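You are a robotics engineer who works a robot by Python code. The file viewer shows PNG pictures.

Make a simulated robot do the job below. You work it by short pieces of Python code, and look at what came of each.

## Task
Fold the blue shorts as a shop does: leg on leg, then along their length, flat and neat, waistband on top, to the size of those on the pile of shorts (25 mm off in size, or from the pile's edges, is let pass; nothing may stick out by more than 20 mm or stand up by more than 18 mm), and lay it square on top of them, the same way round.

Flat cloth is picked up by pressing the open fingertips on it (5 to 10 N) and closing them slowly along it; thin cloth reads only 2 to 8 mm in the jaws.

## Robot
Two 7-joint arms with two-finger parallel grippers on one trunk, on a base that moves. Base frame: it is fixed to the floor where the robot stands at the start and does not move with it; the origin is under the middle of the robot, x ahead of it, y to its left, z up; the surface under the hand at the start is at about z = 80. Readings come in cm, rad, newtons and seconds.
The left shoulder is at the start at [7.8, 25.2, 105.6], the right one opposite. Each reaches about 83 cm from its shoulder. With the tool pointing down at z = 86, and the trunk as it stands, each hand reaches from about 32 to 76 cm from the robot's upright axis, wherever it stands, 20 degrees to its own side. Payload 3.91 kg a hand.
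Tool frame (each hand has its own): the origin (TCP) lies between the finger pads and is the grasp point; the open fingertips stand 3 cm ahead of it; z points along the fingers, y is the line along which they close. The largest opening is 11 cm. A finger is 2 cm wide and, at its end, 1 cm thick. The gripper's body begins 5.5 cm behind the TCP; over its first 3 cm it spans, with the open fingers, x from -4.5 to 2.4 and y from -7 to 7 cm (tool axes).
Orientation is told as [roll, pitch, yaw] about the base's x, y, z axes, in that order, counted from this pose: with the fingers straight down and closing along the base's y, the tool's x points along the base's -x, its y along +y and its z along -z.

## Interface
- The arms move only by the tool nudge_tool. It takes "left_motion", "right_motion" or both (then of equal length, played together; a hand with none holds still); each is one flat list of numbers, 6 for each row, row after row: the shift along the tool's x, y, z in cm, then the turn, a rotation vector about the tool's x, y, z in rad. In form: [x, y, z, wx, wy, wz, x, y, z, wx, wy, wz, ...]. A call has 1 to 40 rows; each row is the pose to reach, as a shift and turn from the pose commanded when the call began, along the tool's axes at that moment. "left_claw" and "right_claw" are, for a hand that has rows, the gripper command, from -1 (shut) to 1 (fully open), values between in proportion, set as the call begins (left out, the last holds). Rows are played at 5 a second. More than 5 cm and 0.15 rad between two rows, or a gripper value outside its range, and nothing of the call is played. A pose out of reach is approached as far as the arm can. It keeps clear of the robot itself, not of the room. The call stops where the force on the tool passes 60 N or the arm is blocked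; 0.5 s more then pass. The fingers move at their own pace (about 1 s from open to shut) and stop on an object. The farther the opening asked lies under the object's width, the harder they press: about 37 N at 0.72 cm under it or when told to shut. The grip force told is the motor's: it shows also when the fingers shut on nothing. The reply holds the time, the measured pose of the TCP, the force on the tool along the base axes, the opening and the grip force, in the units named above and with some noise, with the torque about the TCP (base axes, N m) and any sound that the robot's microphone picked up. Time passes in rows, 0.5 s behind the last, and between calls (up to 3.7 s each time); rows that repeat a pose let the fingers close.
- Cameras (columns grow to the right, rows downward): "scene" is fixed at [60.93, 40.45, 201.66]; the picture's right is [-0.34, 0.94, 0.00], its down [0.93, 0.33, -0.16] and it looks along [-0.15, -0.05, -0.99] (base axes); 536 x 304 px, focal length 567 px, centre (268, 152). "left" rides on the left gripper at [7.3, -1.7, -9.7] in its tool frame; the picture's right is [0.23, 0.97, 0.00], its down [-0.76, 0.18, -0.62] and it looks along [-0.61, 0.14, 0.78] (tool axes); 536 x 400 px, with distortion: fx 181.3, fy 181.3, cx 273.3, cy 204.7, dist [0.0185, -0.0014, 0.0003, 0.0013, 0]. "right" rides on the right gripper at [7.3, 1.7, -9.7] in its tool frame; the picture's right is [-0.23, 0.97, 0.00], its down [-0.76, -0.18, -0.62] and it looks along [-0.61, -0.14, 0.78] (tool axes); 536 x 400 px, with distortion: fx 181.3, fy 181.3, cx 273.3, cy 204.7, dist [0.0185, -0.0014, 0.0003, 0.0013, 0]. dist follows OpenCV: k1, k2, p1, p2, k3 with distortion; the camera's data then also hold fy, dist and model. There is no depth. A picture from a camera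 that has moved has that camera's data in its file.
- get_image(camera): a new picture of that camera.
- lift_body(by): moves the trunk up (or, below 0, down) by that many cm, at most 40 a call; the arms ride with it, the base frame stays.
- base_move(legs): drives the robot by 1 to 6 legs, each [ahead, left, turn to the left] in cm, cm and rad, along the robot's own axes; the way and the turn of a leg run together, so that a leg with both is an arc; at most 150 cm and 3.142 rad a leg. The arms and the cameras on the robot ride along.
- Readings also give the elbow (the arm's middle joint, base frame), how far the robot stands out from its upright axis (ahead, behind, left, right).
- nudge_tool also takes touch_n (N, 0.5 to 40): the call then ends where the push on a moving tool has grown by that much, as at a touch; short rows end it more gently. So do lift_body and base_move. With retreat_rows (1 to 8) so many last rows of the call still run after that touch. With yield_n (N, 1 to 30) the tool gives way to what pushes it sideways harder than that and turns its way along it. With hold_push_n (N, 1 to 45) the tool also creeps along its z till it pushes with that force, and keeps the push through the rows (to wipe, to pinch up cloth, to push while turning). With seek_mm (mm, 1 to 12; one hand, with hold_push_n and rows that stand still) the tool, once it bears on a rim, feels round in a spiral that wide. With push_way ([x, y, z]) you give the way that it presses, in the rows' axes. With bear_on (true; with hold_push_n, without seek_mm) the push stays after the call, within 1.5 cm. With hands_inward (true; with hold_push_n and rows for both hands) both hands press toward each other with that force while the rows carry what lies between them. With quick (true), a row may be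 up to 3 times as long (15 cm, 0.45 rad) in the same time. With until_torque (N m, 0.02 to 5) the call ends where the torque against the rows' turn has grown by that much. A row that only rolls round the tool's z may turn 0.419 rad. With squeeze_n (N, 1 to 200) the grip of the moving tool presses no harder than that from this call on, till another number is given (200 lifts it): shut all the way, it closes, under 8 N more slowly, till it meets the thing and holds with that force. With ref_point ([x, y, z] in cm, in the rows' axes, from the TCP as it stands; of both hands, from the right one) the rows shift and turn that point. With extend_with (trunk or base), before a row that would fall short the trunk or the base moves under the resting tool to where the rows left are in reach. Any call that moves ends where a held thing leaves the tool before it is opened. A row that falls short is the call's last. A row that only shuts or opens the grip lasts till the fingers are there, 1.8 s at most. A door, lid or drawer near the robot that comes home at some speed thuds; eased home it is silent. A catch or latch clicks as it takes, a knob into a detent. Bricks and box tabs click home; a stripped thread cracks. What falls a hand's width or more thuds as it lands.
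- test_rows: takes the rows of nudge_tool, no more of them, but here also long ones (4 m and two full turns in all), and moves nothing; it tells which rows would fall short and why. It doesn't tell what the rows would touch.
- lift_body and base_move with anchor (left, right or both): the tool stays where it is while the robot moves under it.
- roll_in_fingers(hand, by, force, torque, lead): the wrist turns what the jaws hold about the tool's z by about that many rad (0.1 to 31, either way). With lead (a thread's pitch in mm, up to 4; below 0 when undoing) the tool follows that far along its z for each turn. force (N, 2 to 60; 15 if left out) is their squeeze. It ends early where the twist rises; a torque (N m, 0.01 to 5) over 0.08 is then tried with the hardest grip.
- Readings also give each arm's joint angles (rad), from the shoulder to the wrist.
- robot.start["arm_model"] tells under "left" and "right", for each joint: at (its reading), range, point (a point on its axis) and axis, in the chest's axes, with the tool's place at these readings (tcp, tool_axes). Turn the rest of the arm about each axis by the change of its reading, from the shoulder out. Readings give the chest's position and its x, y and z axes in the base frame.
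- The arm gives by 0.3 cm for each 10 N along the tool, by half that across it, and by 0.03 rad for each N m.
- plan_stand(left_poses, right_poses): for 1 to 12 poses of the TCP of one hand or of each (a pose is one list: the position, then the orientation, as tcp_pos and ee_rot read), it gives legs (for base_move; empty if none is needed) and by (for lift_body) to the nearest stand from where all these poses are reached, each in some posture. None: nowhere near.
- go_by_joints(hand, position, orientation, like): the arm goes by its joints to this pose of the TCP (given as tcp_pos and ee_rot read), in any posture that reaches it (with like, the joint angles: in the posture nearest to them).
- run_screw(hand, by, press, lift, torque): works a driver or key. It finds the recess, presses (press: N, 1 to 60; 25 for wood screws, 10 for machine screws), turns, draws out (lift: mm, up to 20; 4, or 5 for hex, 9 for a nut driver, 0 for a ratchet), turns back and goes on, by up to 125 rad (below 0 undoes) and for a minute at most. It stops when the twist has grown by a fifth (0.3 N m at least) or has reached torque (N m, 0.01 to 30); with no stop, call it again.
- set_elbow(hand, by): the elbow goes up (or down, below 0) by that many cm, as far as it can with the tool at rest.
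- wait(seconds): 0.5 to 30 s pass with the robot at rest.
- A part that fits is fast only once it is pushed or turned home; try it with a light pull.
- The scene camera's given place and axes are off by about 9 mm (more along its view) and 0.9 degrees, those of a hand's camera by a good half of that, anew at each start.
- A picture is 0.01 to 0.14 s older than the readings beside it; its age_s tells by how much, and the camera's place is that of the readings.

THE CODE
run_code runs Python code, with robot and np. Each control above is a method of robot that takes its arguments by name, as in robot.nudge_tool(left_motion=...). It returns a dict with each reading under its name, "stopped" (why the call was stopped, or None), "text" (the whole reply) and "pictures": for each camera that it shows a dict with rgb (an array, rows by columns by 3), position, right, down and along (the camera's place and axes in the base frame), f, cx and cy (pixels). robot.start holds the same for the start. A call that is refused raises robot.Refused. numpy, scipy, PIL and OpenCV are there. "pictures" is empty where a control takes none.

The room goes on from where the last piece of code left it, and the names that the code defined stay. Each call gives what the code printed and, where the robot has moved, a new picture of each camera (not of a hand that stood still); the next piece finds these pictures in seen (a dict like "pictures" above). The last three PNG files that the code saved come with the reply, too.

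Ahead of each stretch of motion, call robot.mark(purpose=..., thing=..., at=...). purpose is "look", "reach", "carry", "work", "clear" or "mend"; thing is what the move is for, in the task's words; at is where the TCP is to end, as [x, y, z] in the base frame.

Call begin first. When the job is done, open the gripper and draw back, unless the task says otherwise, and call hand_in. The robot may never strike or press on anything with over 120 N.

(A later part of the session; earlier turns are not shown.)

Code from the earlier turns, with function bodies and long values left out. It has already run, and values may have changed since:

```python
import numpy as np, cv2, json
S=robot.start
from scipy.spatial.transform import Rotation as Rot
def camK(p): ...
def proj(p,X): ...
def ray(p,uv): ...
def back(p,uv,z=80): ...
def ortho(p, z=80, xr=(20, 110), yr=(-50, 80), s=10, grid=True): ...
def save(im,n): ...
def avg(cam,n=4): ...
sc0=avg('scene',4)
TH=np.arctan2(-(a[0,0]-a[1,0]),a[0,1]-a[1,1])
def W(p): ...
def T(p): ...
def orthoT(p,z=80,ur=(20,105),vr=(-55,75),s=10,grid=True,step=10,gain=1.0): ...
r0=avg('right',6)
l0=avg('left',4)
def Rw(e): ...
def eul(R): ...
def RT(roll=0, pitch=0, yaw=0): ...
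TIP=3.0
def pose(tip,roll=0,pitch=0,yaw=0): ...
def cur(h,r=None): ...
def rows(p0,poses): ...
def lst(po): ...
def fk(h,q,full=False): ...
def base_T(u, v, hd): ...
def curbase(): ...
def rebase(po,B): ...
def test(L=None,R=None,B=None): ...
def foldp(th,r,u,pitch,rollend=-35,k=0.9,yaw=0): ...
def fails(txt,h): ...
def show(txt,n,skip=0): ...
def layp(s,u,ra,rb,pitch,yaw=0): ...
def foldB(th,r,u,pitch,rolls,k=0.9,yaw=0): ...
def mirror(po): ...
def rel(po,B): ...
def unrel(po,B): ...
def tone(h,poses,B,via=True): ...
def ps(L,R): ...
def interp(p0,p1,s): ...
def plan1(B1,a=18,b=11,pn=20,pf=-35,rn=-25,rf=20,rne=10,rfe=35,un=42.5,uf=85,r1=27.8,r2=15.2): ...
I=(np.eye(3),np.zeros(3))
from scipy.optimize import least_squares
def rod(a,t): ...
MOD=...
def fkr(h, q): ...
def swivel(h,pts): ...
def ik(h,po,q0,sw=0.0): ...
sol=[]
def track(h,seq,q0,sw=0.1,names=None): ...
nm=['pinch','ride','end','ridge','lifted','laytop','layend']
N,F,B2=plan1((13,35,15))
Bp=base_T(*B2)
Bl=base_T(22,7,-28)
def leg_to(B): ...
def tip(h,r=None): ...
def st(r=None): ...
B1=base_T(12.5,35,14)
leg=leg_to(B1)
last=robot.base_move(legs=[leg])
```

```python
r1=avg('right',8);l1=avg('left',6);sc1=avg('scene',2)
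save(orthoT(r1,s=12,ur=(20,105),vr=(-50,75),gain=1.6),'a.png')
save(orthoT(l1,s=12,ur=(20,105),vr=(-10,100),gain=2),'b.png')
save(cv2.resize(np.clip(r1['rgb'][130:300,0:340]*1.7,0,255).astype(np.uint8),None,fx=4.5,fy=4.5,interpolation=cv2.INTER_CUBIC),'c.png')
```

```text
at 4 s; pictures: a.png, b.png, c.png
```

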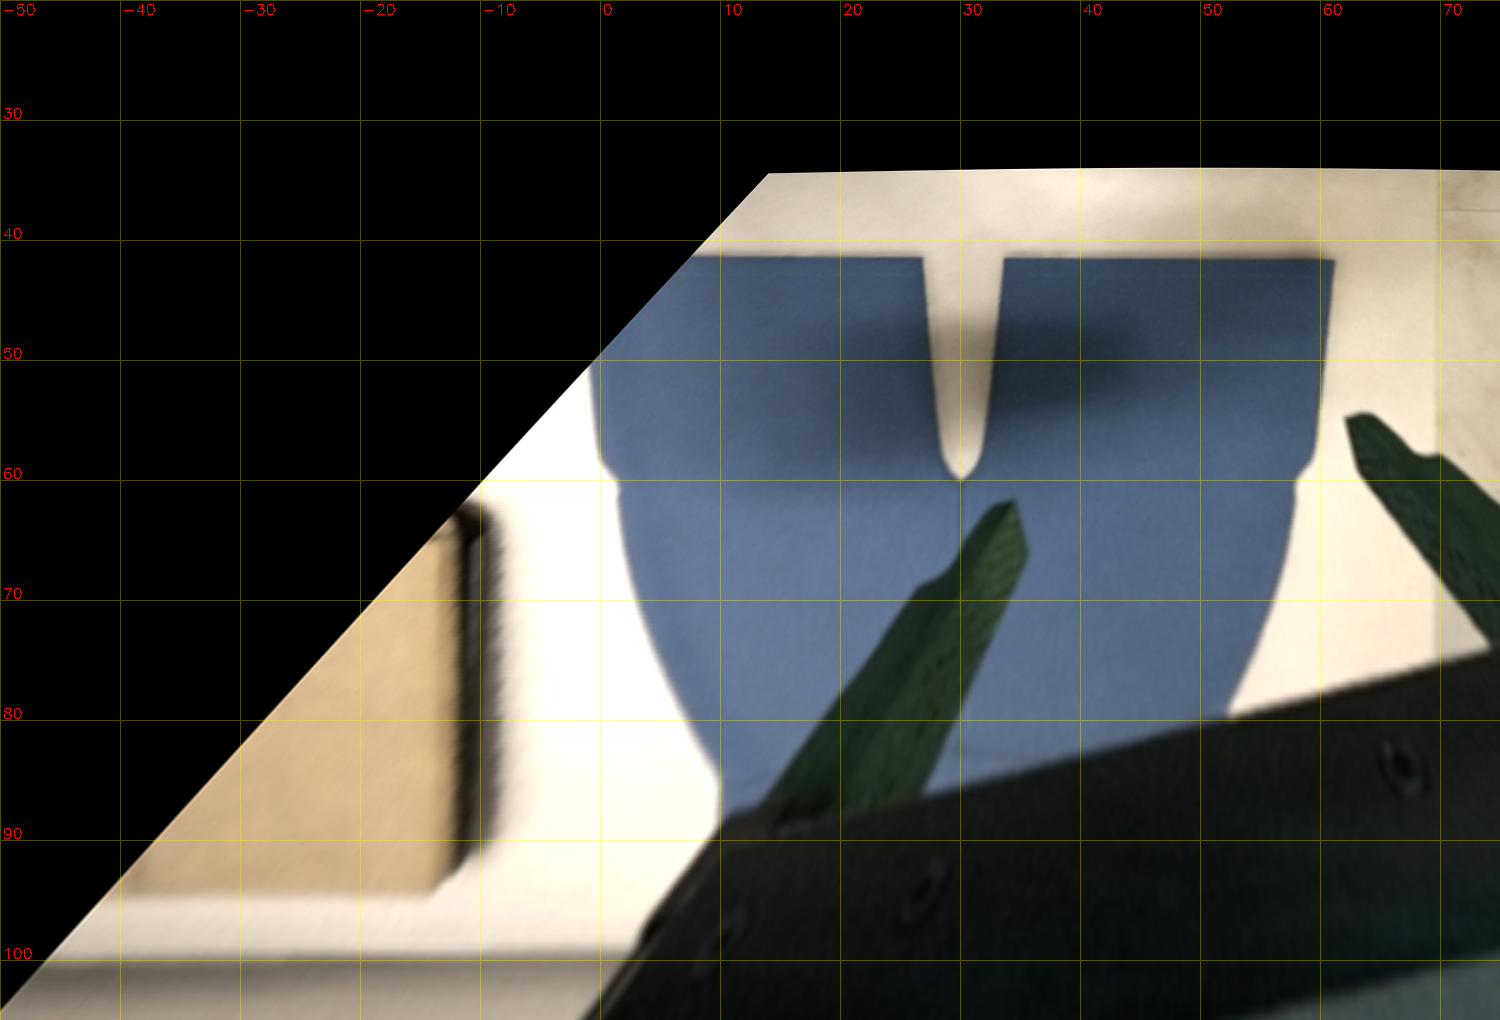

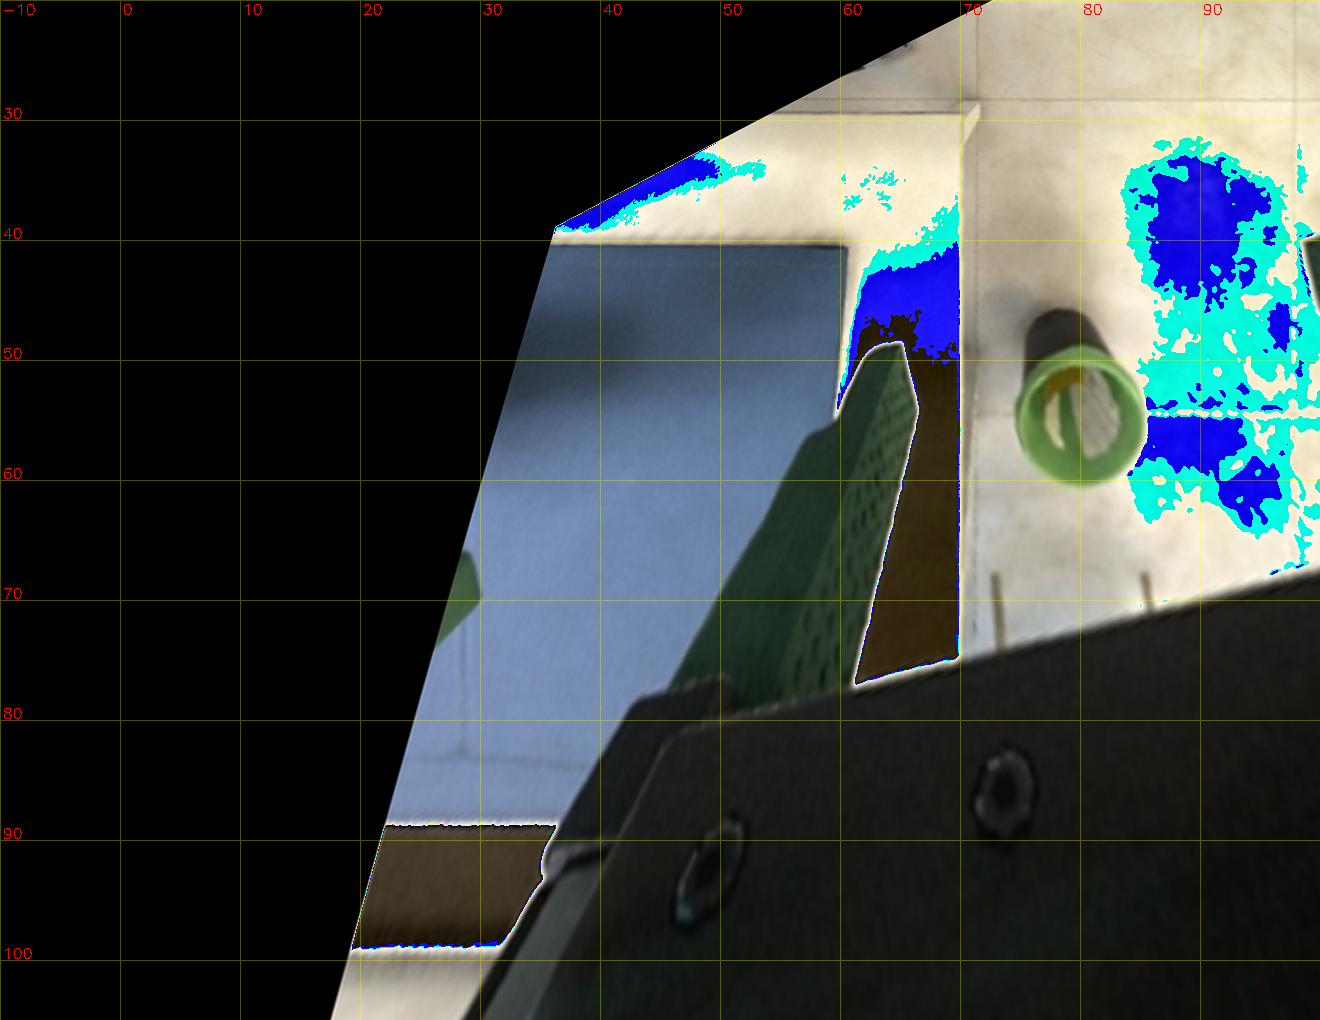

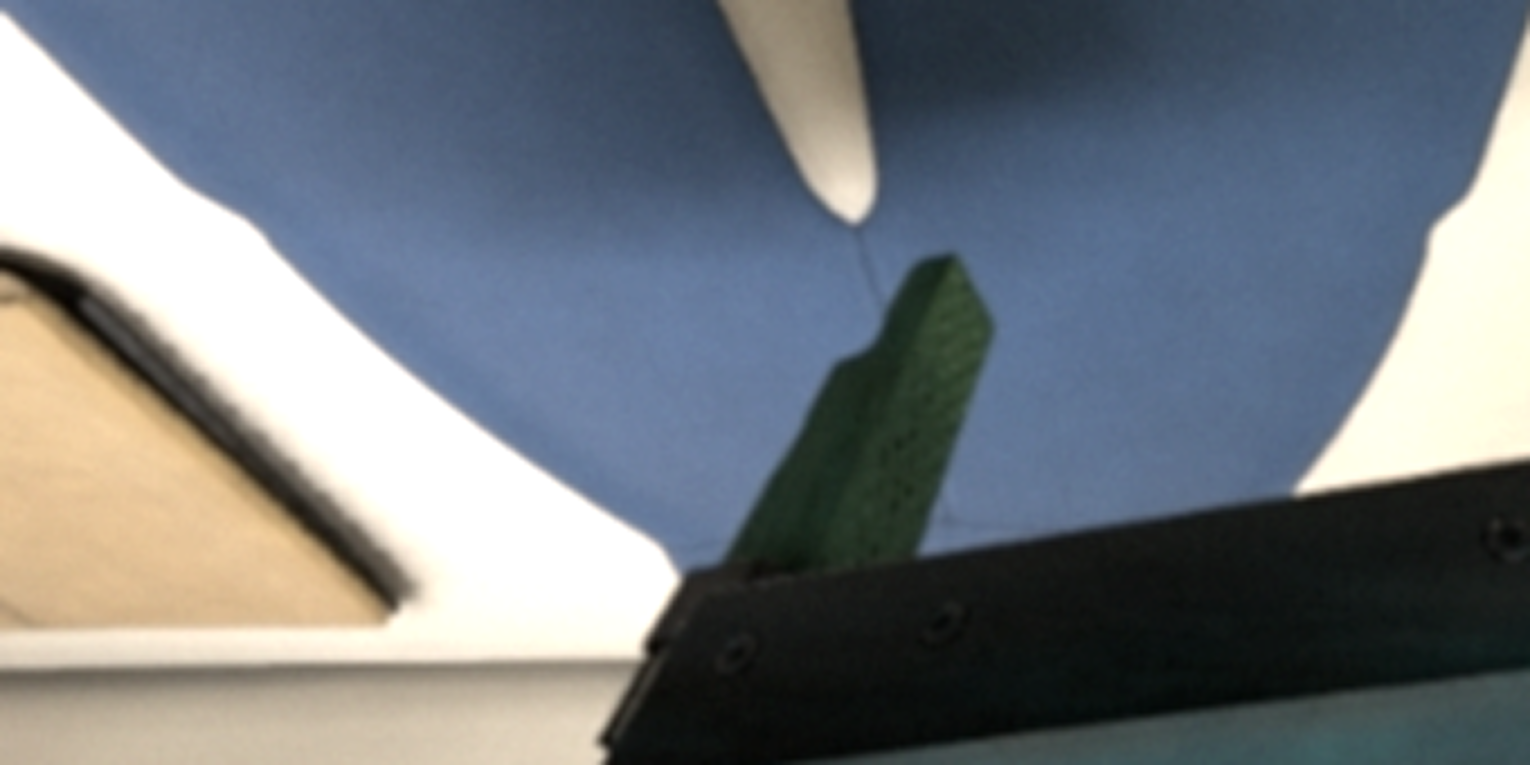

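```python
def orthoT(p,z=80,ur=(20,105),vr=(-55,75),s=10,grid=True,step=10,gain=1.0,_o=orthoT):
    return _o(p,z,ur,vr,s,grid,step,float(gain))
from scipy.interpolate import PchipInterpolator
def path(wps,n):
    # wps: list of poses; smooth, eased; returns n poses (without the first)
    P0=wps[0]
    X=np.array([np.r_[p,Rot.from_matrix(P0[1].T@R).as_rotvec()] for p,R in wps])
    d=np.r_[0,np.cumsum([max(np.linalg.norm(X[i+1,:3]-X[i,:3]),33*np.linalg.norm(X[i+1,3:]-X[i,3:]),1e-3) for i in range(len(X)-1)])]
    f=PchipInterpolator(d/d[-1],X)
    t=np.arange(1,n+1)/n; s=0.5*t+0.5*(3*t*t-2*t**3)
    Y=f(s); return [(y[:3],P0[1]@Rot.from_rotvec(y[3:]).as_matrix()) for y in Y]
def steps(p0,ps):
    a=[p0]+ps
    return max(np.linalg.norm(a[i+1][0]-a[i][0]) for i in range(len(ps))),max(Rot.from_matrix(a[i][1].T@a[i+1][1]).magnitude() for i in range(len(ps)))
def mk(L=None,R=None,dmax=4.0,amax=0.12,nmin=2):
    for n in range(nmin,41):
        out={};ok=True
        for h,w in (('left',L),('right',R)):
            if w is None: continue
            ps_=path([cur(h)]+w,n);d,a=steps(cur(h),ps_);ok&=(d<=dmax and a<=amax);out[h+'_motion']=rows(cur(h),ps_)
        if ok: return out
    raise ValueError('too long')
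def claw(w): return float(w/11*2-1)
def mark(purpose,thing,po): robot.mark(purpose=purpose,thing=thing,at=[float(x) for x in po[0]])
def go(L=None,R=None,dmax=4.0,amax=0.12,nmin=2,**kw):
    global last
    m=mk(L,R,dmax,amax,nmin)
    t=robot.test_rows(**m)['text']
    if 'every row' not in t: print(t); raise RuntimeError('not in reach')
    last=robot.nudge_tool(**m,**kw); st(); return last
hR=pose([86,46.5,87],0,-30)
mark('reach','blue shorts: waistband corner',hR)
go(R=[hR],right_claw=claw(5))
hL=pose([42.8,58.2,88],0,15)
q,e=ik('left',rel(hL,curbase()),[2.15,0.67,-1.75,2.13,1.81,-1.56,1.17],0.1);print(q.round(2),e)
# path of the tool under plain joint interpolation
q0=np.array(last['left_joint angles'])
for s in np.linspace(0,1,6):
    p,R_,pts=fkr('left',q0+(q-q0)*s);print(T(unrel((p,R_),curbase())[0]).round(0),T(curbase()[0]@R_[:,2]).round(2))
```

```text
t 7.0 stopped None base [12.7 34.5] 13.4 chest [10.55, 39.22, 106.77]
  left tip [ 33.51  76.62 106.3 ] z-axis [ 0.    0.01 -1.  ] F [ 0.  -0.4  0.1] gap 11.0 grip 0.1 elbow [  5.  87. 124.] q [0.89, 2.147, 0.218, 2.236, 2.349, -1.632, 0.658]
  right tip [85.96 46.42 86.95] z-axis [ 0.5   0.   -0.87] F [-0.6  0.4 -0.1] gap 5.03 grip 0.2 elbow [ 58.  21. 108.] q [2.227, 0.068, -1.747, 0.944, -1.881, 1.265, -1.953]
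[ 2.33  0.73 -1.66  2.2   1.96 -1.61  1.23] 3.1365532894428133e-13
[ 34.  76. 109.] [-0.  0. -1.]
[ 34.  78. 104.] [ 0.06 -0.25 -0.97]
[37. 76. 99.] [ 0.03 -0.43 -0.9 ]
[41. 69. 96.] [-0.1  -0.47 -0.87]
[43. 62. 93.] [-0.23 -0.33 -0.92]
[44. 58. 91.] [-0.26  0.   -0.97]
at 7 s; pictures: scene, right
```

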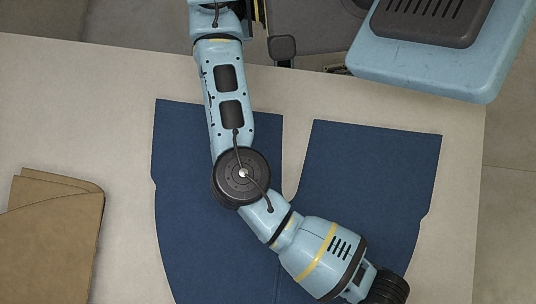

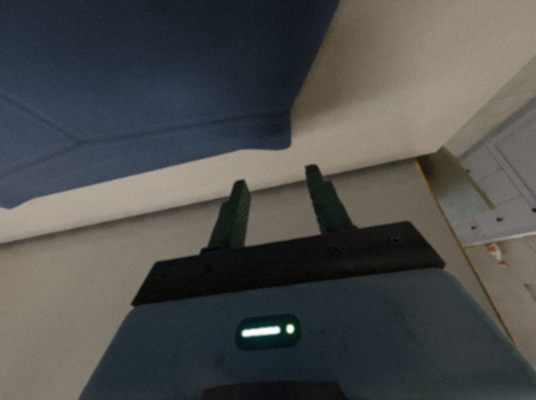

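```python
r2=avg('right',6)
mark('reach','blue shorts: hem corner',hL)
l=lst(hL)
last=robot.go_by_joints(hand='left',position=l[:3],orientation=l[3:],like=[float(x) for x in q]);st()
l2=avg('left',6)
save(orthoT(r2,s=24,ur=(65,102),vr=(5,72),gain=1.6,step=5),'a.png')
save(orthoT(l2,s=24,ur=(28,62),vr=(25,75),gain=1.6,step=5),'b.png')
```

```text
t 11.1 stopped None base [12.7 34.5] 13.4 chest [10.55, 39.22, 106.72]
  left tip [42.82 58.25 88.  ] z-axis [-0.26 -0.   -0.97] F [-0.2  0.   0.1] gap 11.0 grip 0.0 elbow [ 36.  86. 110.] q [2.29, 0.716, -1.614, 2.197, 1.941, -1.634, 1.246]
  right tip [85.98 46.42 86.98] z-axis [ 0.5   0.   -0.87] F [-0.5  0.2  0. ] gap 5.03 grip 0.0 elbow [ 58.  20. 108.] q [2.229, 0.07, -1.747, 0.946, -1.883, 1.265, -1.953]
at 11 s; pictures: scene, left, a.png, b.png
```

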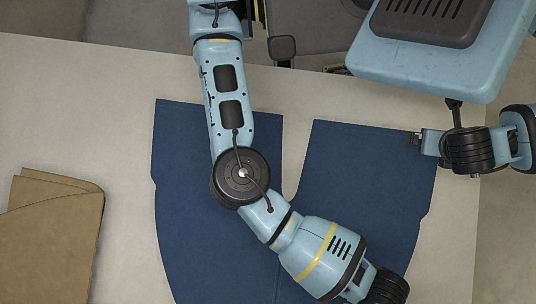

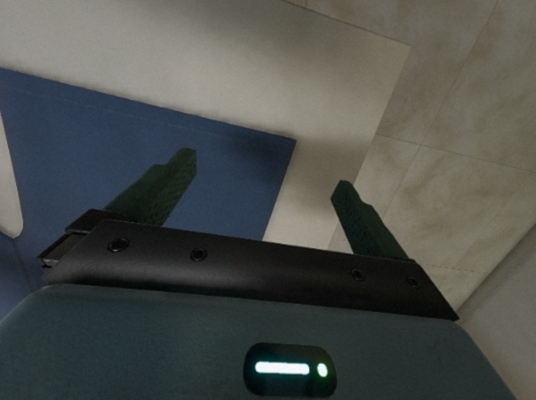

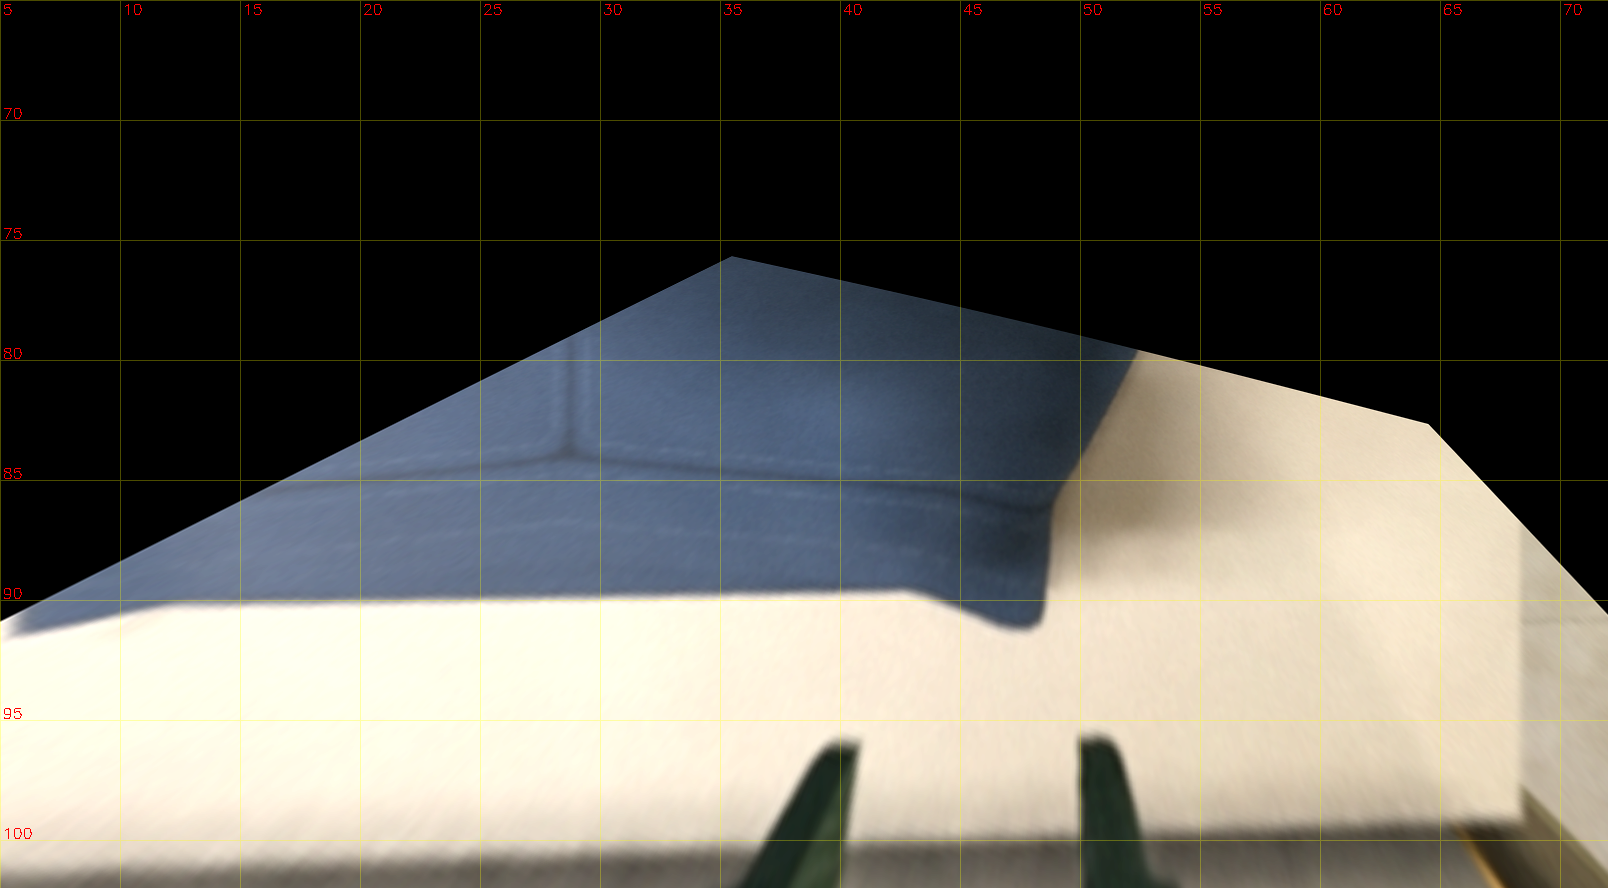

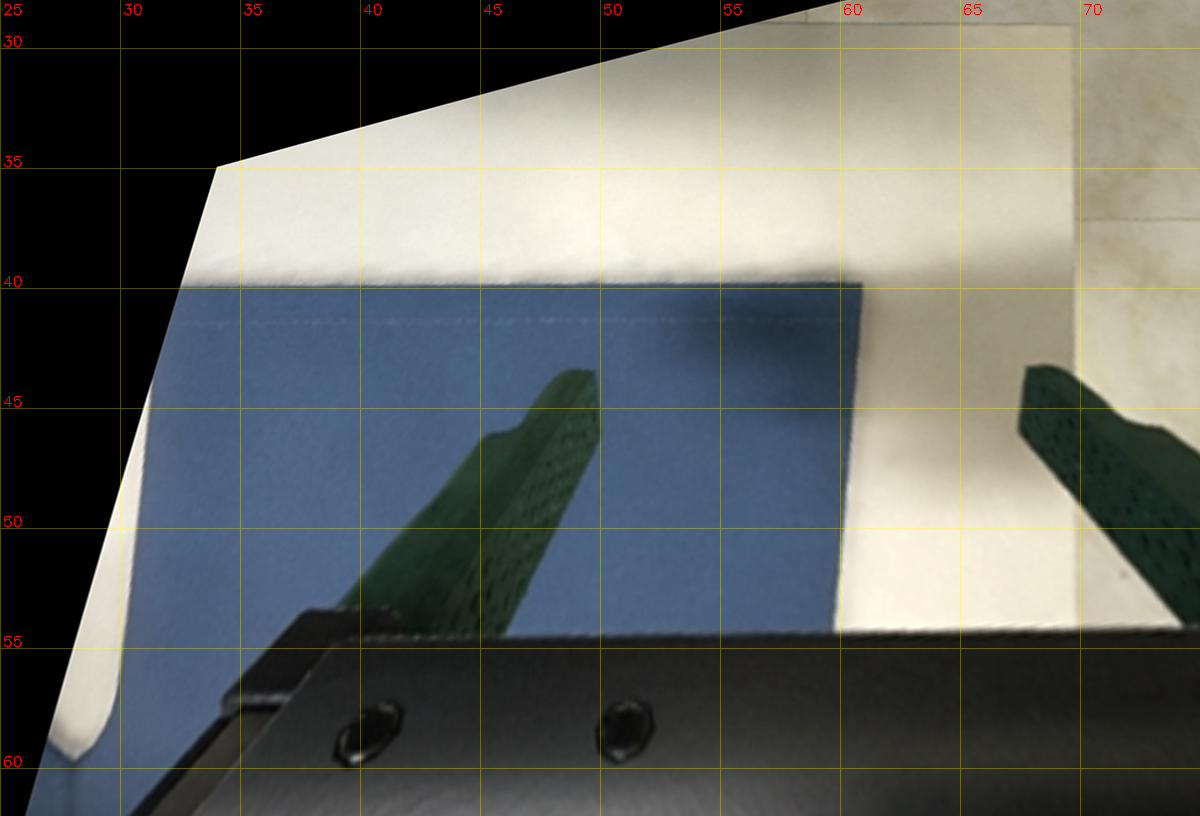

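```python
views={'sc0':('scene',sc0),'r0':('right',r0),'l0':('left',l0),'r1':('right',r1),'l1':('left',l1),'r2':('right',r2),'l2':('left',l2)}
obsT={'sc0':dict(RO=(39.83,-2.0),RI=(39.9,26.17),LI=(39.9,33.08),LO=(39.83,61.42),CR=(58.67,29.67),tFL=(29.25,70.25)),
'r0':dict(RO=(40.9,-2.25),RI=(40.9,24.83),LI=(40.9,31.33),CR=(58.9,28.0),J=(80.9,27.9)),
'l0':dict(RO=(39.9,-2.83),RI=(39.83,25.75),LI=(39.83,32.58),LO=(40.0,61.0),CR=(58.5,29.08),tFL=(29.0,69.4)),
'r1':dict(RI=(41.4,26.83),LI=(41.5,33.67),LO=(41.67,61.25),CR=(59.9,30.08),J=(82.4,29.8)),
'l1':dict(LO=(40.5,60.67),J=(82.9,28.5),tFL=(29.4,70.15)),
'r2':dict(J=(83.96,28.75)),
'l2':dict(LO=(39.8,60.9),CR=(59.75,28.1),tFL=(29.0,69.7))}
obs={k:{n:proj(views[k][1],W([*x,80]))[0] for n,x in d.items()} for k,d in obsT.items()}
def corr(p,c,e=None):
    K,d,R,pos=camK(p)
    q=dict(p);pos=pos+R.T@c[:3];R2=Rot.from_rotvec(c[3:]).as_matrix()@R
    if e is not None: pos=pos+e[:3];R2=R2@Rot.from_rotvec(e[3:]).as_matrix()
    q['position']=pos;q['right'],q['down'],q['along']=R2;return q
names=sorted({n for d in obs.values() for n in d});vn=list(views)
def unpack(x):
    C={k:x[6*i:6*i+6] for i,k in enumerate(['scene','left','right'])}
    E={k:x[18+6*i:24+6*i] for i,k in enumerate(vn)}
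    o=18+6*len(vn);zt,th=x[o:o+2];Pn={n:np.r_[x[o+2+2*i:o+4+2*i],zt+(0 if n[0]=='t' else th)] for i,n in enumerate(names)}
    return C,E,Pn,zt,th
def res(x):
    C,E,Pn,zt,th=unpack(x);r=[]
    for k,d in obs.items():
        p=corr(views[k][1],C[views[k][0]],E[k])
        for n,uv in d.items(): r+=list((proj(p,W(Pn[n]))[0]-uv)/0.4)
    for k in C:
        s=0.55 if k=='scene' else 0.3; r+=list(C[k][:3]/s)+list(C[k][3:]/np.radians(s))
    for k in E:
        s=0.01 if k[0]=='s' else 0.2; r+=list(E[k][:3]/s)+list(E[k][3:]/np.radians(s*1.2))
    r+=[(zt-80)/1.0,(th-0.4)/0.3];return np.array(r)
x0=np.r_[np.zeros(18+6*len(vn)),80,0.4,np.concatenate([[d[n] for d in obsT.values() if n in d][0] for n in names])]
sol_=least_squares(res,x0);C,E,Pn,zt,th=unpack(sol_.x)
print(sol_.cost,zt,th);print({n:p.round(2) for n,p in Pn.items()})
for k in C: print(k,C[k][:3].round(2),np.degrees(C[k][3:]).round(2))
for k in E: print(k,E[k][:3].round(2),np.degrees(E[k][3:]).round(2))
def fix(p,cam): return corr(p,C[cam])
save(orthoT(fix(r2,'right'),z=zt+th,s=24,ur=(65,102),vr=(5,72),gain=1.6,step=5),'a.png')
save(orthoT(fix(l2,'left'),z=zt+th,s=24,ur=(28,62),vr=(25,75),gain=1.6,step=5),'b.png')
```

```text
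30.13414109582016 79.38651017760851 0.8155666900580597
{'CR': array([59.31, 29.62, 80.2 ]), 'J': array([82.25, 29.52, 80.2 ]), 'LI': array([40.59, 33.09, 80.2 ]), 'LO': array([40.62, 61.31, 80.2 ]), 'RI': array([40.53, 26.23, 80.2 ]), 'RO': array([40.49, -1.84, 80.2 ]), 'tFL': array([29.78, 70.55, 79.39])}
scene [-0.24  0.17  0.03] [ 0.2  -0.08 -0.13]
left [0.12 0.27 0.48] [ 0.26 -0.19 -0.36]
right [-0.26 -0.15 -1.15] [-0.19 -0.32 -0.17]
sc0 [ 0. -0. -0.] [-0.  0.  0.]
r0 [ 0.05 -0.01  0.36] [-0.27  0.09  0.04]
l0 [-0.03  0.11 -0.02] [-0.01  0.18 -0.18]
r1 [-0.05 -0.15  0.13] [ 0.11  0.05 -0.23]
l1 [-0.06 -0.09 -0.03] [0.14 0.02 0.  ]
r2 [-0.23  0.04 -0.28] [-0.13 -0.18  0.08]
l2 [ 0.3   0.12 -0.13] [-0.29 -0.09  0.38]
at 11 s; pictures: a.png, b.png
```

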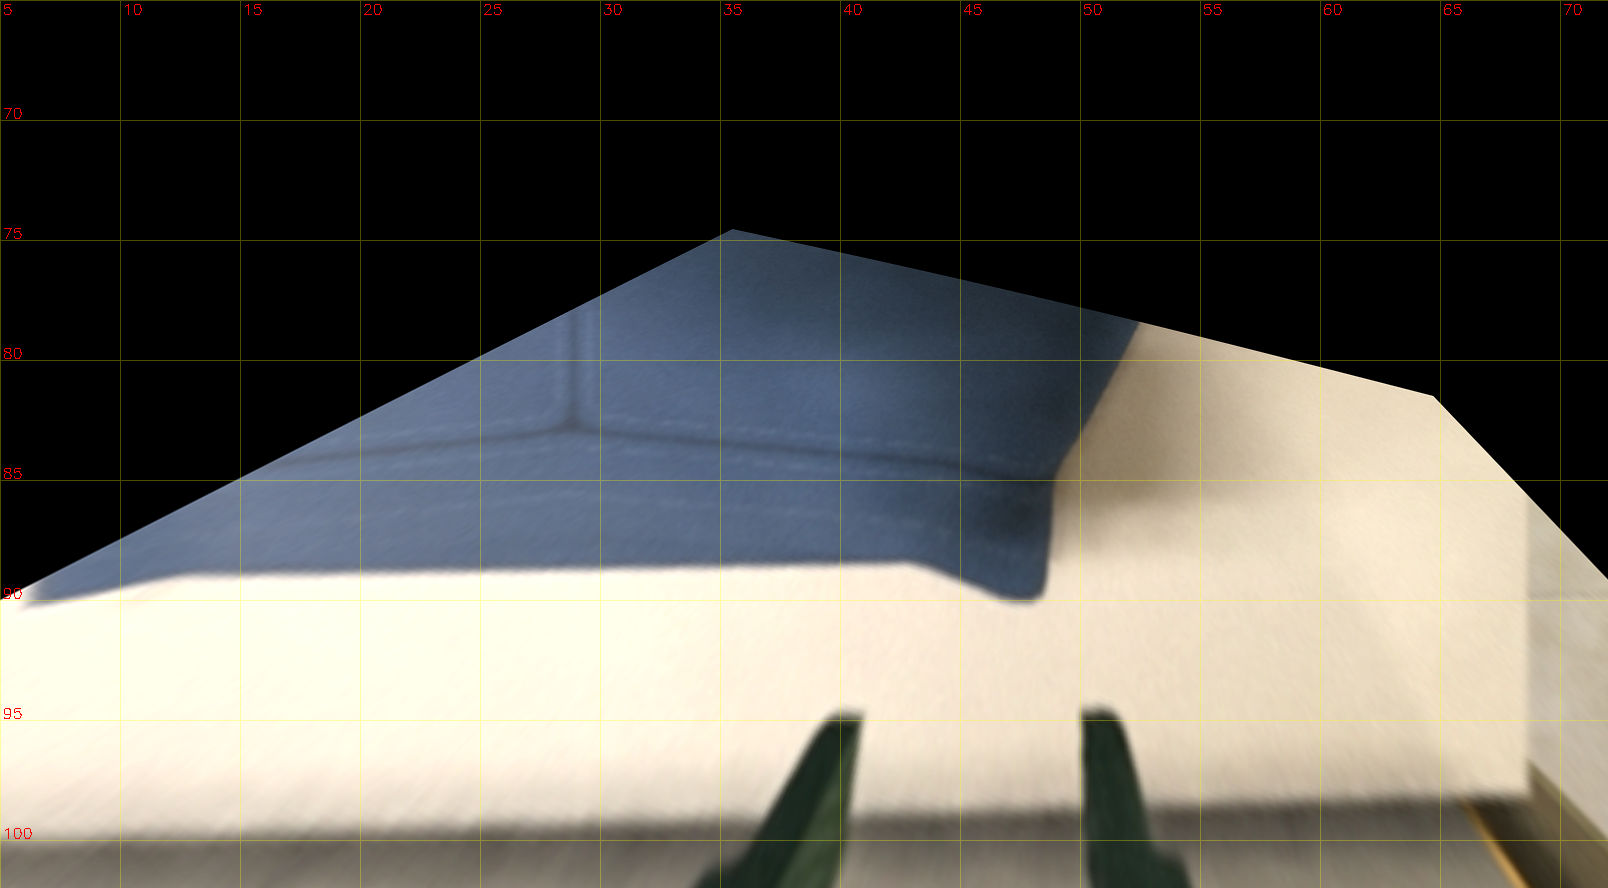

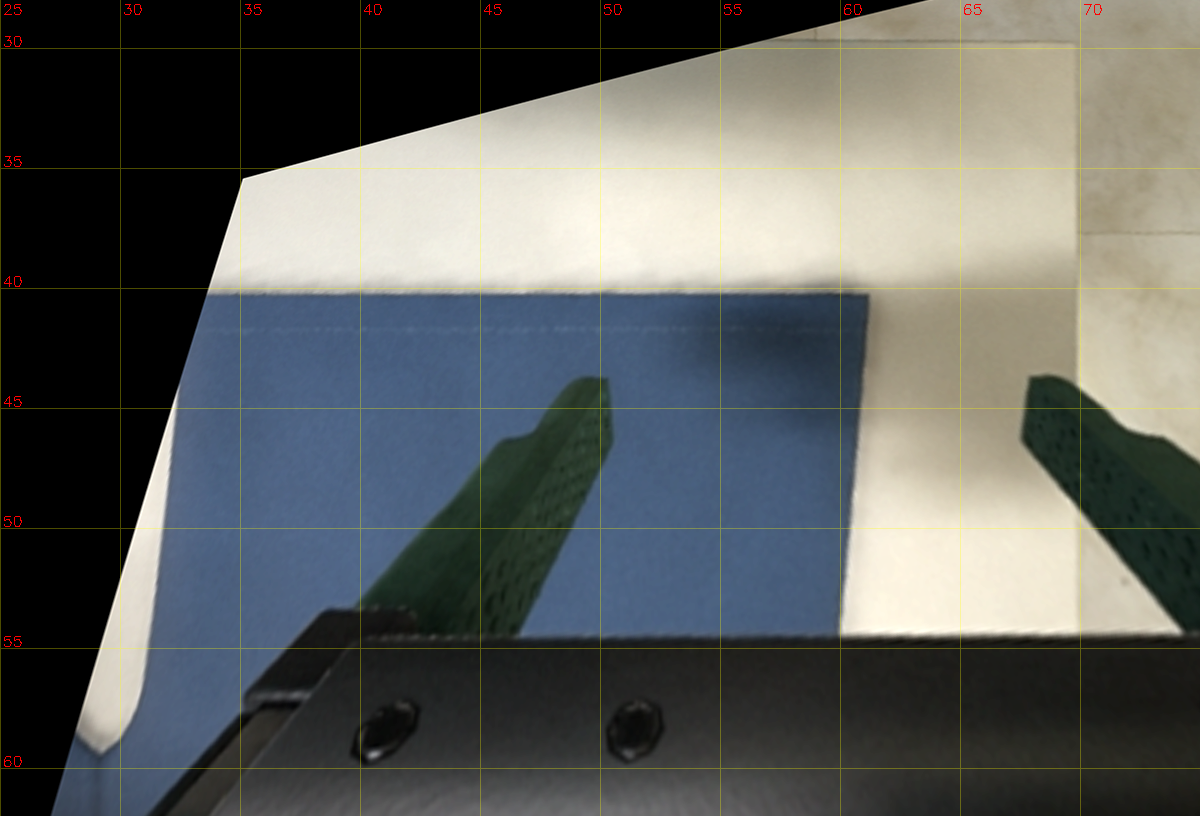

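```python
gL=pose([43.2,57.8,81.2],0,15);gR=pose([86.2,45.7,81.5],0,-30)
mark('reach','blue shorts: left side edge',gL)
go(L=[gL],R=[gR],dmax=2.0,nmin=5,left_claw=claw(5))
z6=[0.]*6
last=robot.nudge_tool(left_motion=z6*6,right_motion=z6*6,hold_push_n=7);print(last['text']);st()
```

```text
t 12.4 stopped None base [12.7 34.5] 13.4 chest [10.56, 39.23, 106.72]
  left tip [43.14 57.81 81.13] z-axis [-0.26 -0.   -0.97] F [ 0.2 -0.   0.1] gap 5.03 grip 0.2 elbow [ 37.  86. 106.] q [2.154, 0.693, -1.696, 2.185, 1.761, -1.552, 1.244]
  right tip [86.22 45.74 81.43] z-axis [ 0.5  -0.   -0.87] F [-0.5  0.4 -0.1] gap 5.03 grip 0.2 elbow [ 59.  20. 105.] q [2.147, 0.075, -1.787, 0.939, -1.934, 1.19, -1.911]
time: 14.2
left_tcp_pos: [30.54, 65.68, 83.31]
left_ee_rot: [-0.007, 0.256, 0.211]
left_force: [2.4, 0.1, 6.9]
left_mean force: [1.21, -0.03, 3.41]
left_moment: [-0.21, -0.11, 0.09]
left_finger_gap: 5.03
left_grip_force: 0.2
left_joint angles: [2.138, 0.698, -1.703, 2.192, 1.738, -1.538, 1.241]
left_elbow: [17.38, 91.8, 105.2]
right_tcp_pos: [73.58, 62.76, 83.35]
right_ee_rot: [-0.004, -0.522, 0.211]
right_force: [-2.9, -1.1, 5.9]
right_mean force: [-1.71, -0.45, 3.02]
right_moment: [-0.22, -0.06, -0.09]
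right_finger_gap: 5.03
right_grip_force: 1.0
right_joint angles: [2.131, 0.056, -1.787, 0.888, -1.934, 1.175, -1.936]
right_elbow: [52.58, 32.79, 104.7]
left joints allow a turn about the tool's z of: [4.189, -1.745]
right joints allow a turn about the tool's z of: [5.236, -1.047]
trunk travel left (down, up): [-31.9, 19.6]
robot x, y, heading: [5.11, 36.35, 0.447]
stands out: [76.0, 31.0, 51.0, 32.0]
chest position: [10.48, 39.18, 106.73]
chest axes: [[0.7588, 0.3672, -0.5379], [-0.4356, 0.9002, 0.0001], [0.4842, 0.2342, 0.843]]
t 14.2 stopped None base [12.7 34.5] 13.4 chest [10.48, 39.18, 106.73]
  left tip [42.96 57.73 80.41] z-axis [-0.25 -0.01 -0.97] F [ 2.4 -0.4  6.9] gap 5.03 grip 0.2 elbow [ 36.  86. 105.] q [2.138, 0.698, -1.703, 2.192, 1.738, -1.538, 1.241]
  right tip [86.67 45.79 80.75] z-axis [ 0.5  -0.   -0.87] F [-3.1 -0.5  5.9] gap 5.03 grip 1.0 elbow [ 58.  21. 105.] q [2.131, 0.056, -1.787, 0.888, -1.934, 1.175, -1.936]
at 14 s; pictures: scene, right, left
```

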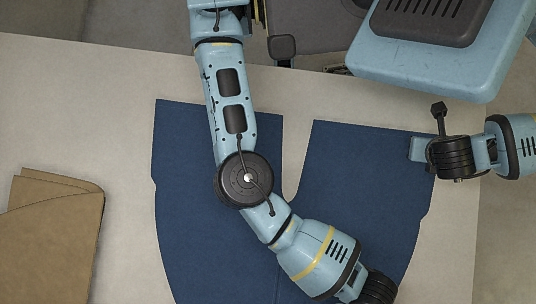

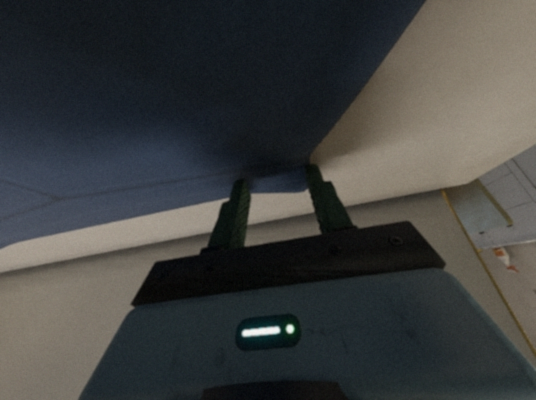

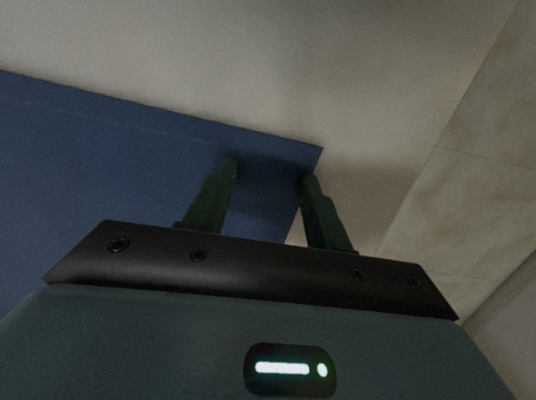

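```python
mark('work','blue shorts: pinch the side edge',pose([43,55.8,80.4],0,15))
rw=[]
for s in (0.15,0.4,0.65,0.85,1,1,1,1): rw+=[0,-2.0*s,0,0,0,0]
last=robot.nudge_tool(left_motion=rw,right_motion=rw,left_claw=-1,right_claw=-1,hold_push_n=7,squeeze_n=35);st()
def crop(p,box,f=4,g=2.0):
    x0,y0,x1,y1=box
    return cv2.resize(np.clip(255*(p['rgb'][y0:y1,x0:x1]/255.*g)**0.8,0,255).astype(np.uint8),None,fx=f,fy=f,interpolation=cv2.INTER_CUBIC)
a=avg('left',5);b=avg('right',5)
save(np.hstack([crop(a,(170,100,370,270)),crop(b,(170,100,370,270))]),'a.png')
```

```text
t 16.1 stopped None base [12.7 34.5] 13.4 chest [10.47, 39.22, 106.73]
  left tip [42.92 55.77 80.42] z-axis [-0.26  0.   -0.97] F [0.6 1.  6.9] gap 0.27 grip 13.4 elbow [ 38.  84. 105.] q [2.131, 0.63, -1.696, 2.178, 1.744, -1.541, 1.299]
  right tip [86.76 43.93 80.7 ] z-axis [ 0.5   0.   -0.87] F [-1.8  2.3  5.8] gap 0.86 grip 23.9 elbow [ 59.  19. 105.] q [2.14, 0.129, -1.792, 0.983, -1.944, 1.168, -1.911]
at 16 s; pictures: scene, right, left, a.png
```

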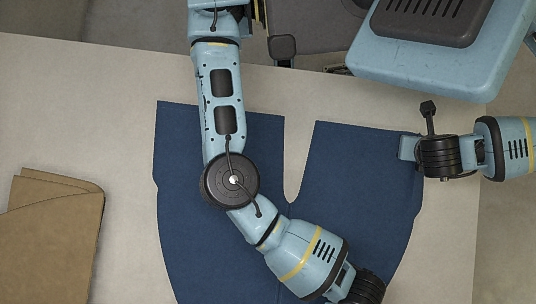

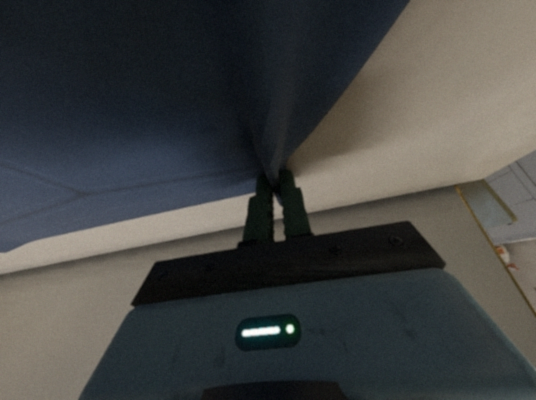

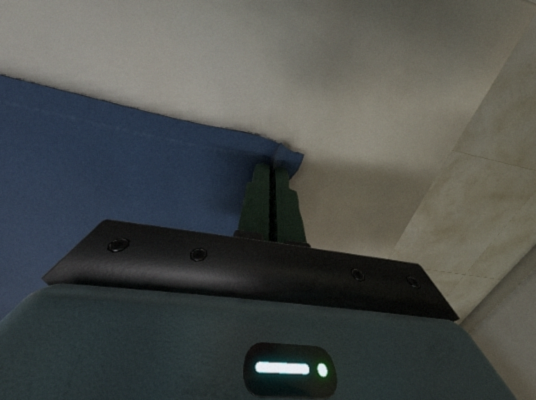

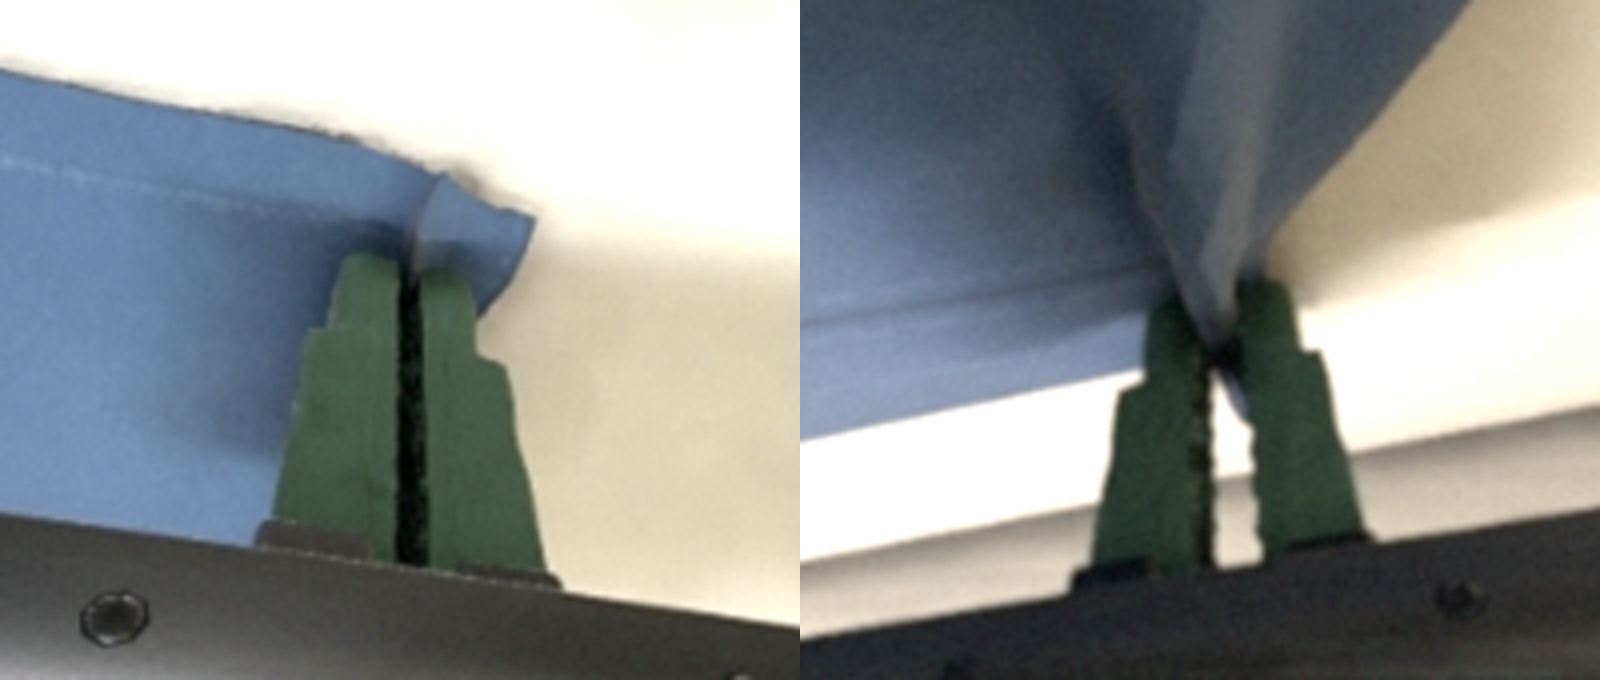

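```python
sc2=avg('scene',3)
save(orthoT(fix(sc2,'scene'),z=80.2,s=16,ur=(28,90),vr=(-12,72),gain=1.3,step=5),'a.png')
v0=30.0;ZC=80.3
un,uf=43.0,86.7;r1_,r2_=25.7,13.7
def arcp(th,r,u,roll,pitch,yaw=0,dz=0):
    t=np.radians(th);return pose([u,v0+r*np.cos(t),ZC+r*np.sin(t)+dz],roll,pitch,yaw)
a_,b_=16.0,9.3;sl=0.7
psi=2*np.arctan((a_-b_)/(uf-un));pd=np.degrees(psi)
tn=np.degrees(np.arccos(a_/(r1_-sl)));tf=np.degrees(np.arccos(b_/(r2_-sl)))
def ph1(rn=-20,rf=5,pn=20,pf=-30):
    ss_=[0.15,0.35,0.6,0.8,1]
    L=[arcp(tn*s,r1_-sl*min(1,2*s),un+0.4*s,rn*s,15+(pn-15)*s,-pd/2*s) for s in ss_]
    R=[arcp(tf*s,r2_-sl*min(1,2*s),uf-0.3*s,rf*s,-30+(pf+30)*s,-pd/2*s,0.4*(1-s)) for s in ss_]
    return L,R
def ph3(rn=-20,rf=5,pn=20,pf=-30,rne=30,rfe=35,pne=15,pfe=-25):
    ss_=[0,0.25,0.5,0.75,1]
    L=[arcp(180-tn+(tn-4)*s,r1_-sl,un+0.4*(1-s),rn+(rne-rn)*s,pn+(pne-pn)*s,pd/2*(1-s)) for s in ss_]
    R=[arcp(180-tf+(tf-8)*s,r2_-sl,uf-0.3*(1-s),rf+(rfe-rf)*s,pf+(pfe-pf)*s,pd/2*(1-s)) for s in ss_]
    return L,R
Rz=Rot.from_euler('z',psi).as_matrix();tt=W([un+0.4,v0-a_,0])-Rz@W([un+0.4,v0+a_,0])
Ba=curbase();Bb=(Rz@Ba[0],Rz@Ba[1]+tt);print('B2',T(Bb[1]),13.4+pd,leg_to(Bb))
for kw in [dict(),dict(rn=-10,rf=0),dict(rn=0,rf=-10)]:
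    L1,R1=ph1(**kw);L3,R3=ph3(**kw)
    print(kw,test(L1+[rebase(p,Bb) for p in L3[1:]],R1+[rebase(p,Bb) for p in R3[1:]]))
```

```text
B2 [17.54157281 -6.22456897  0.        ] 30.833205927246482 [-10.857798709966012, -39.665899498039416, 0.30426684260864206]
{} left hand would fall short: row 9 (row 9: the arm would meet the robot's body; short by 1.6 cm and 0.07 rad; the last pose is in reach with the trunk moved by 5.0 cm; with extend_with the robot looks for a place from which the rows are in reach)
{'rn': -10, 'rf': 0} left hand would fall short: row 9 (row 9: the arm would meet the robot's body; short by 1.8 cm and 0.052 rad; the last pose is in reach with the trunk moved by 5.0 cm; with extend_with the robot looks for a place from which the rows are in reach)
{'rn': 0, 'rf': -10} left hand would fall short: row 9 (row 9: the arm would meet the robot's body; short by 2.5 cm and 0.07 rad; the last pose is in reach with the trunk moved by 5.0 cm; with extend_with the robot looks for a place from which the rows are in reach)
at 16 s; pictures: scene, a.png
```

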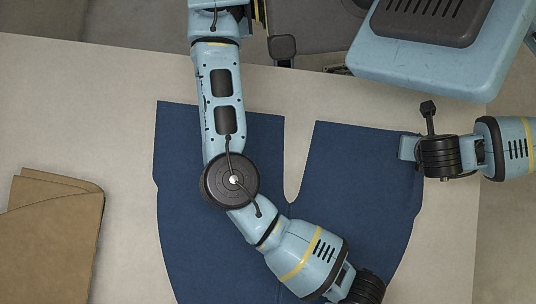

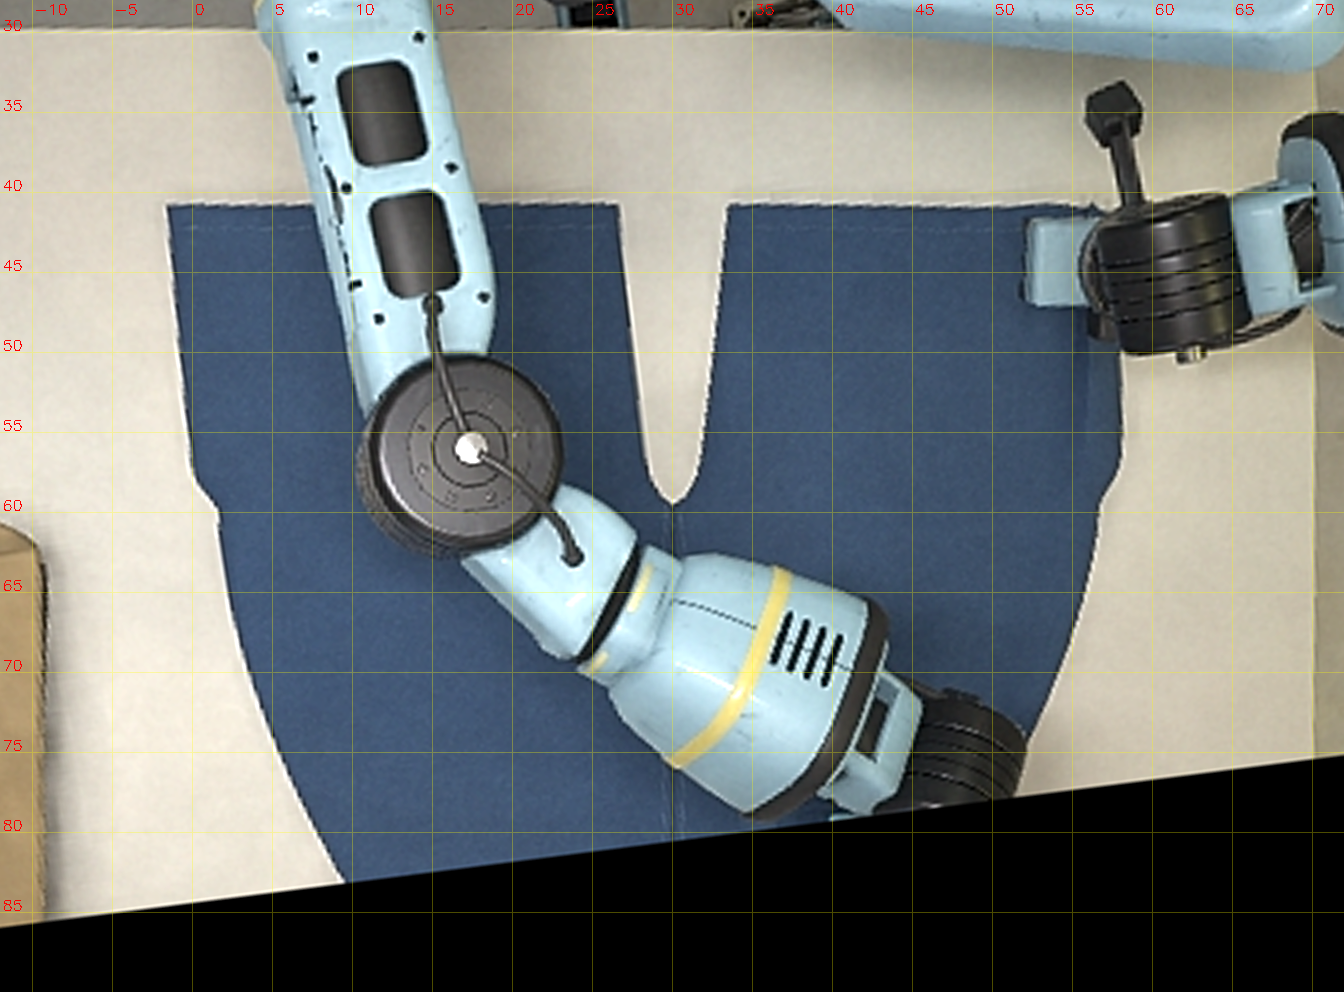

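```python
a_,b_=17.0,9.6
psi=2*np.arctan((a_-b_)/(uf-un));pd=np.degrees(psi)
tn=np.degrees(np.arccos(a_/(r1_-sl)));tf=np.degrees(np.arccos(b_/(r2_-sl)))
Rz=Rot.from_euler('z',psi).as_matrix();tt=W([un+0.4,v0-a_,0])-Rz@W([un+0.4,v0+a_,0])
Ba=curbase();Bb=(Rz@Ba[0],Rz@Ba[1]+tt);print('B2',T(Bb[1]),13.4+pd,leg_to(Bb))
kw=dict(rn=-10,rf=0)
L1,R1=ph1(**kw);L3,R3=ph3(rne=20,**kw)
t=test(L1+[rebase(p,Bb) for p in L3[1:]+[pose([43,-1,83],10,15)]],R1+[rebase(p,Bb) for p in R3[1:]+[pose([86,10,83],35,-25)]]);print(t)
mark('work','blue shorts: fold leg on leg',L1[-1])
go(L=L1,R=R1,dmax=2.5,amax=0.08)
```

```text
B2 [18.51478534 -8.96621663  0.        ] 32.622173759763065 [-11.66314934885319, -42.44203124007301, 0.335490221498323]
every row is in reach
t 18.7 stopped None base [12.7 34.5] 13.4 chest [10.54, 39.24, 106.7]
  left tip [43.34 47.13 98.4 ] z-axis [-0.34 -0.17 -0.93] F [ 0.5 -0.1 -0.7] gap 0.23 grip 13.1 elbow [ 41.  79. 112.] q [2.334, 0.44, -1.368, 1.981, 2.229, -1.656, 1.203]
  right tip [86.46 39.48 88.74] z-axis [ 0.5  -0.   -0.87] F [-1.2  0.4 -0.3] gap 0.86 grip 23.7 elbow [ 59.  13. 109.] q [2.269, 0.288, -1.731, 1.18, -1.895, 1.295, -1.77]
at 19 s; pictures: scene, right, left
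```

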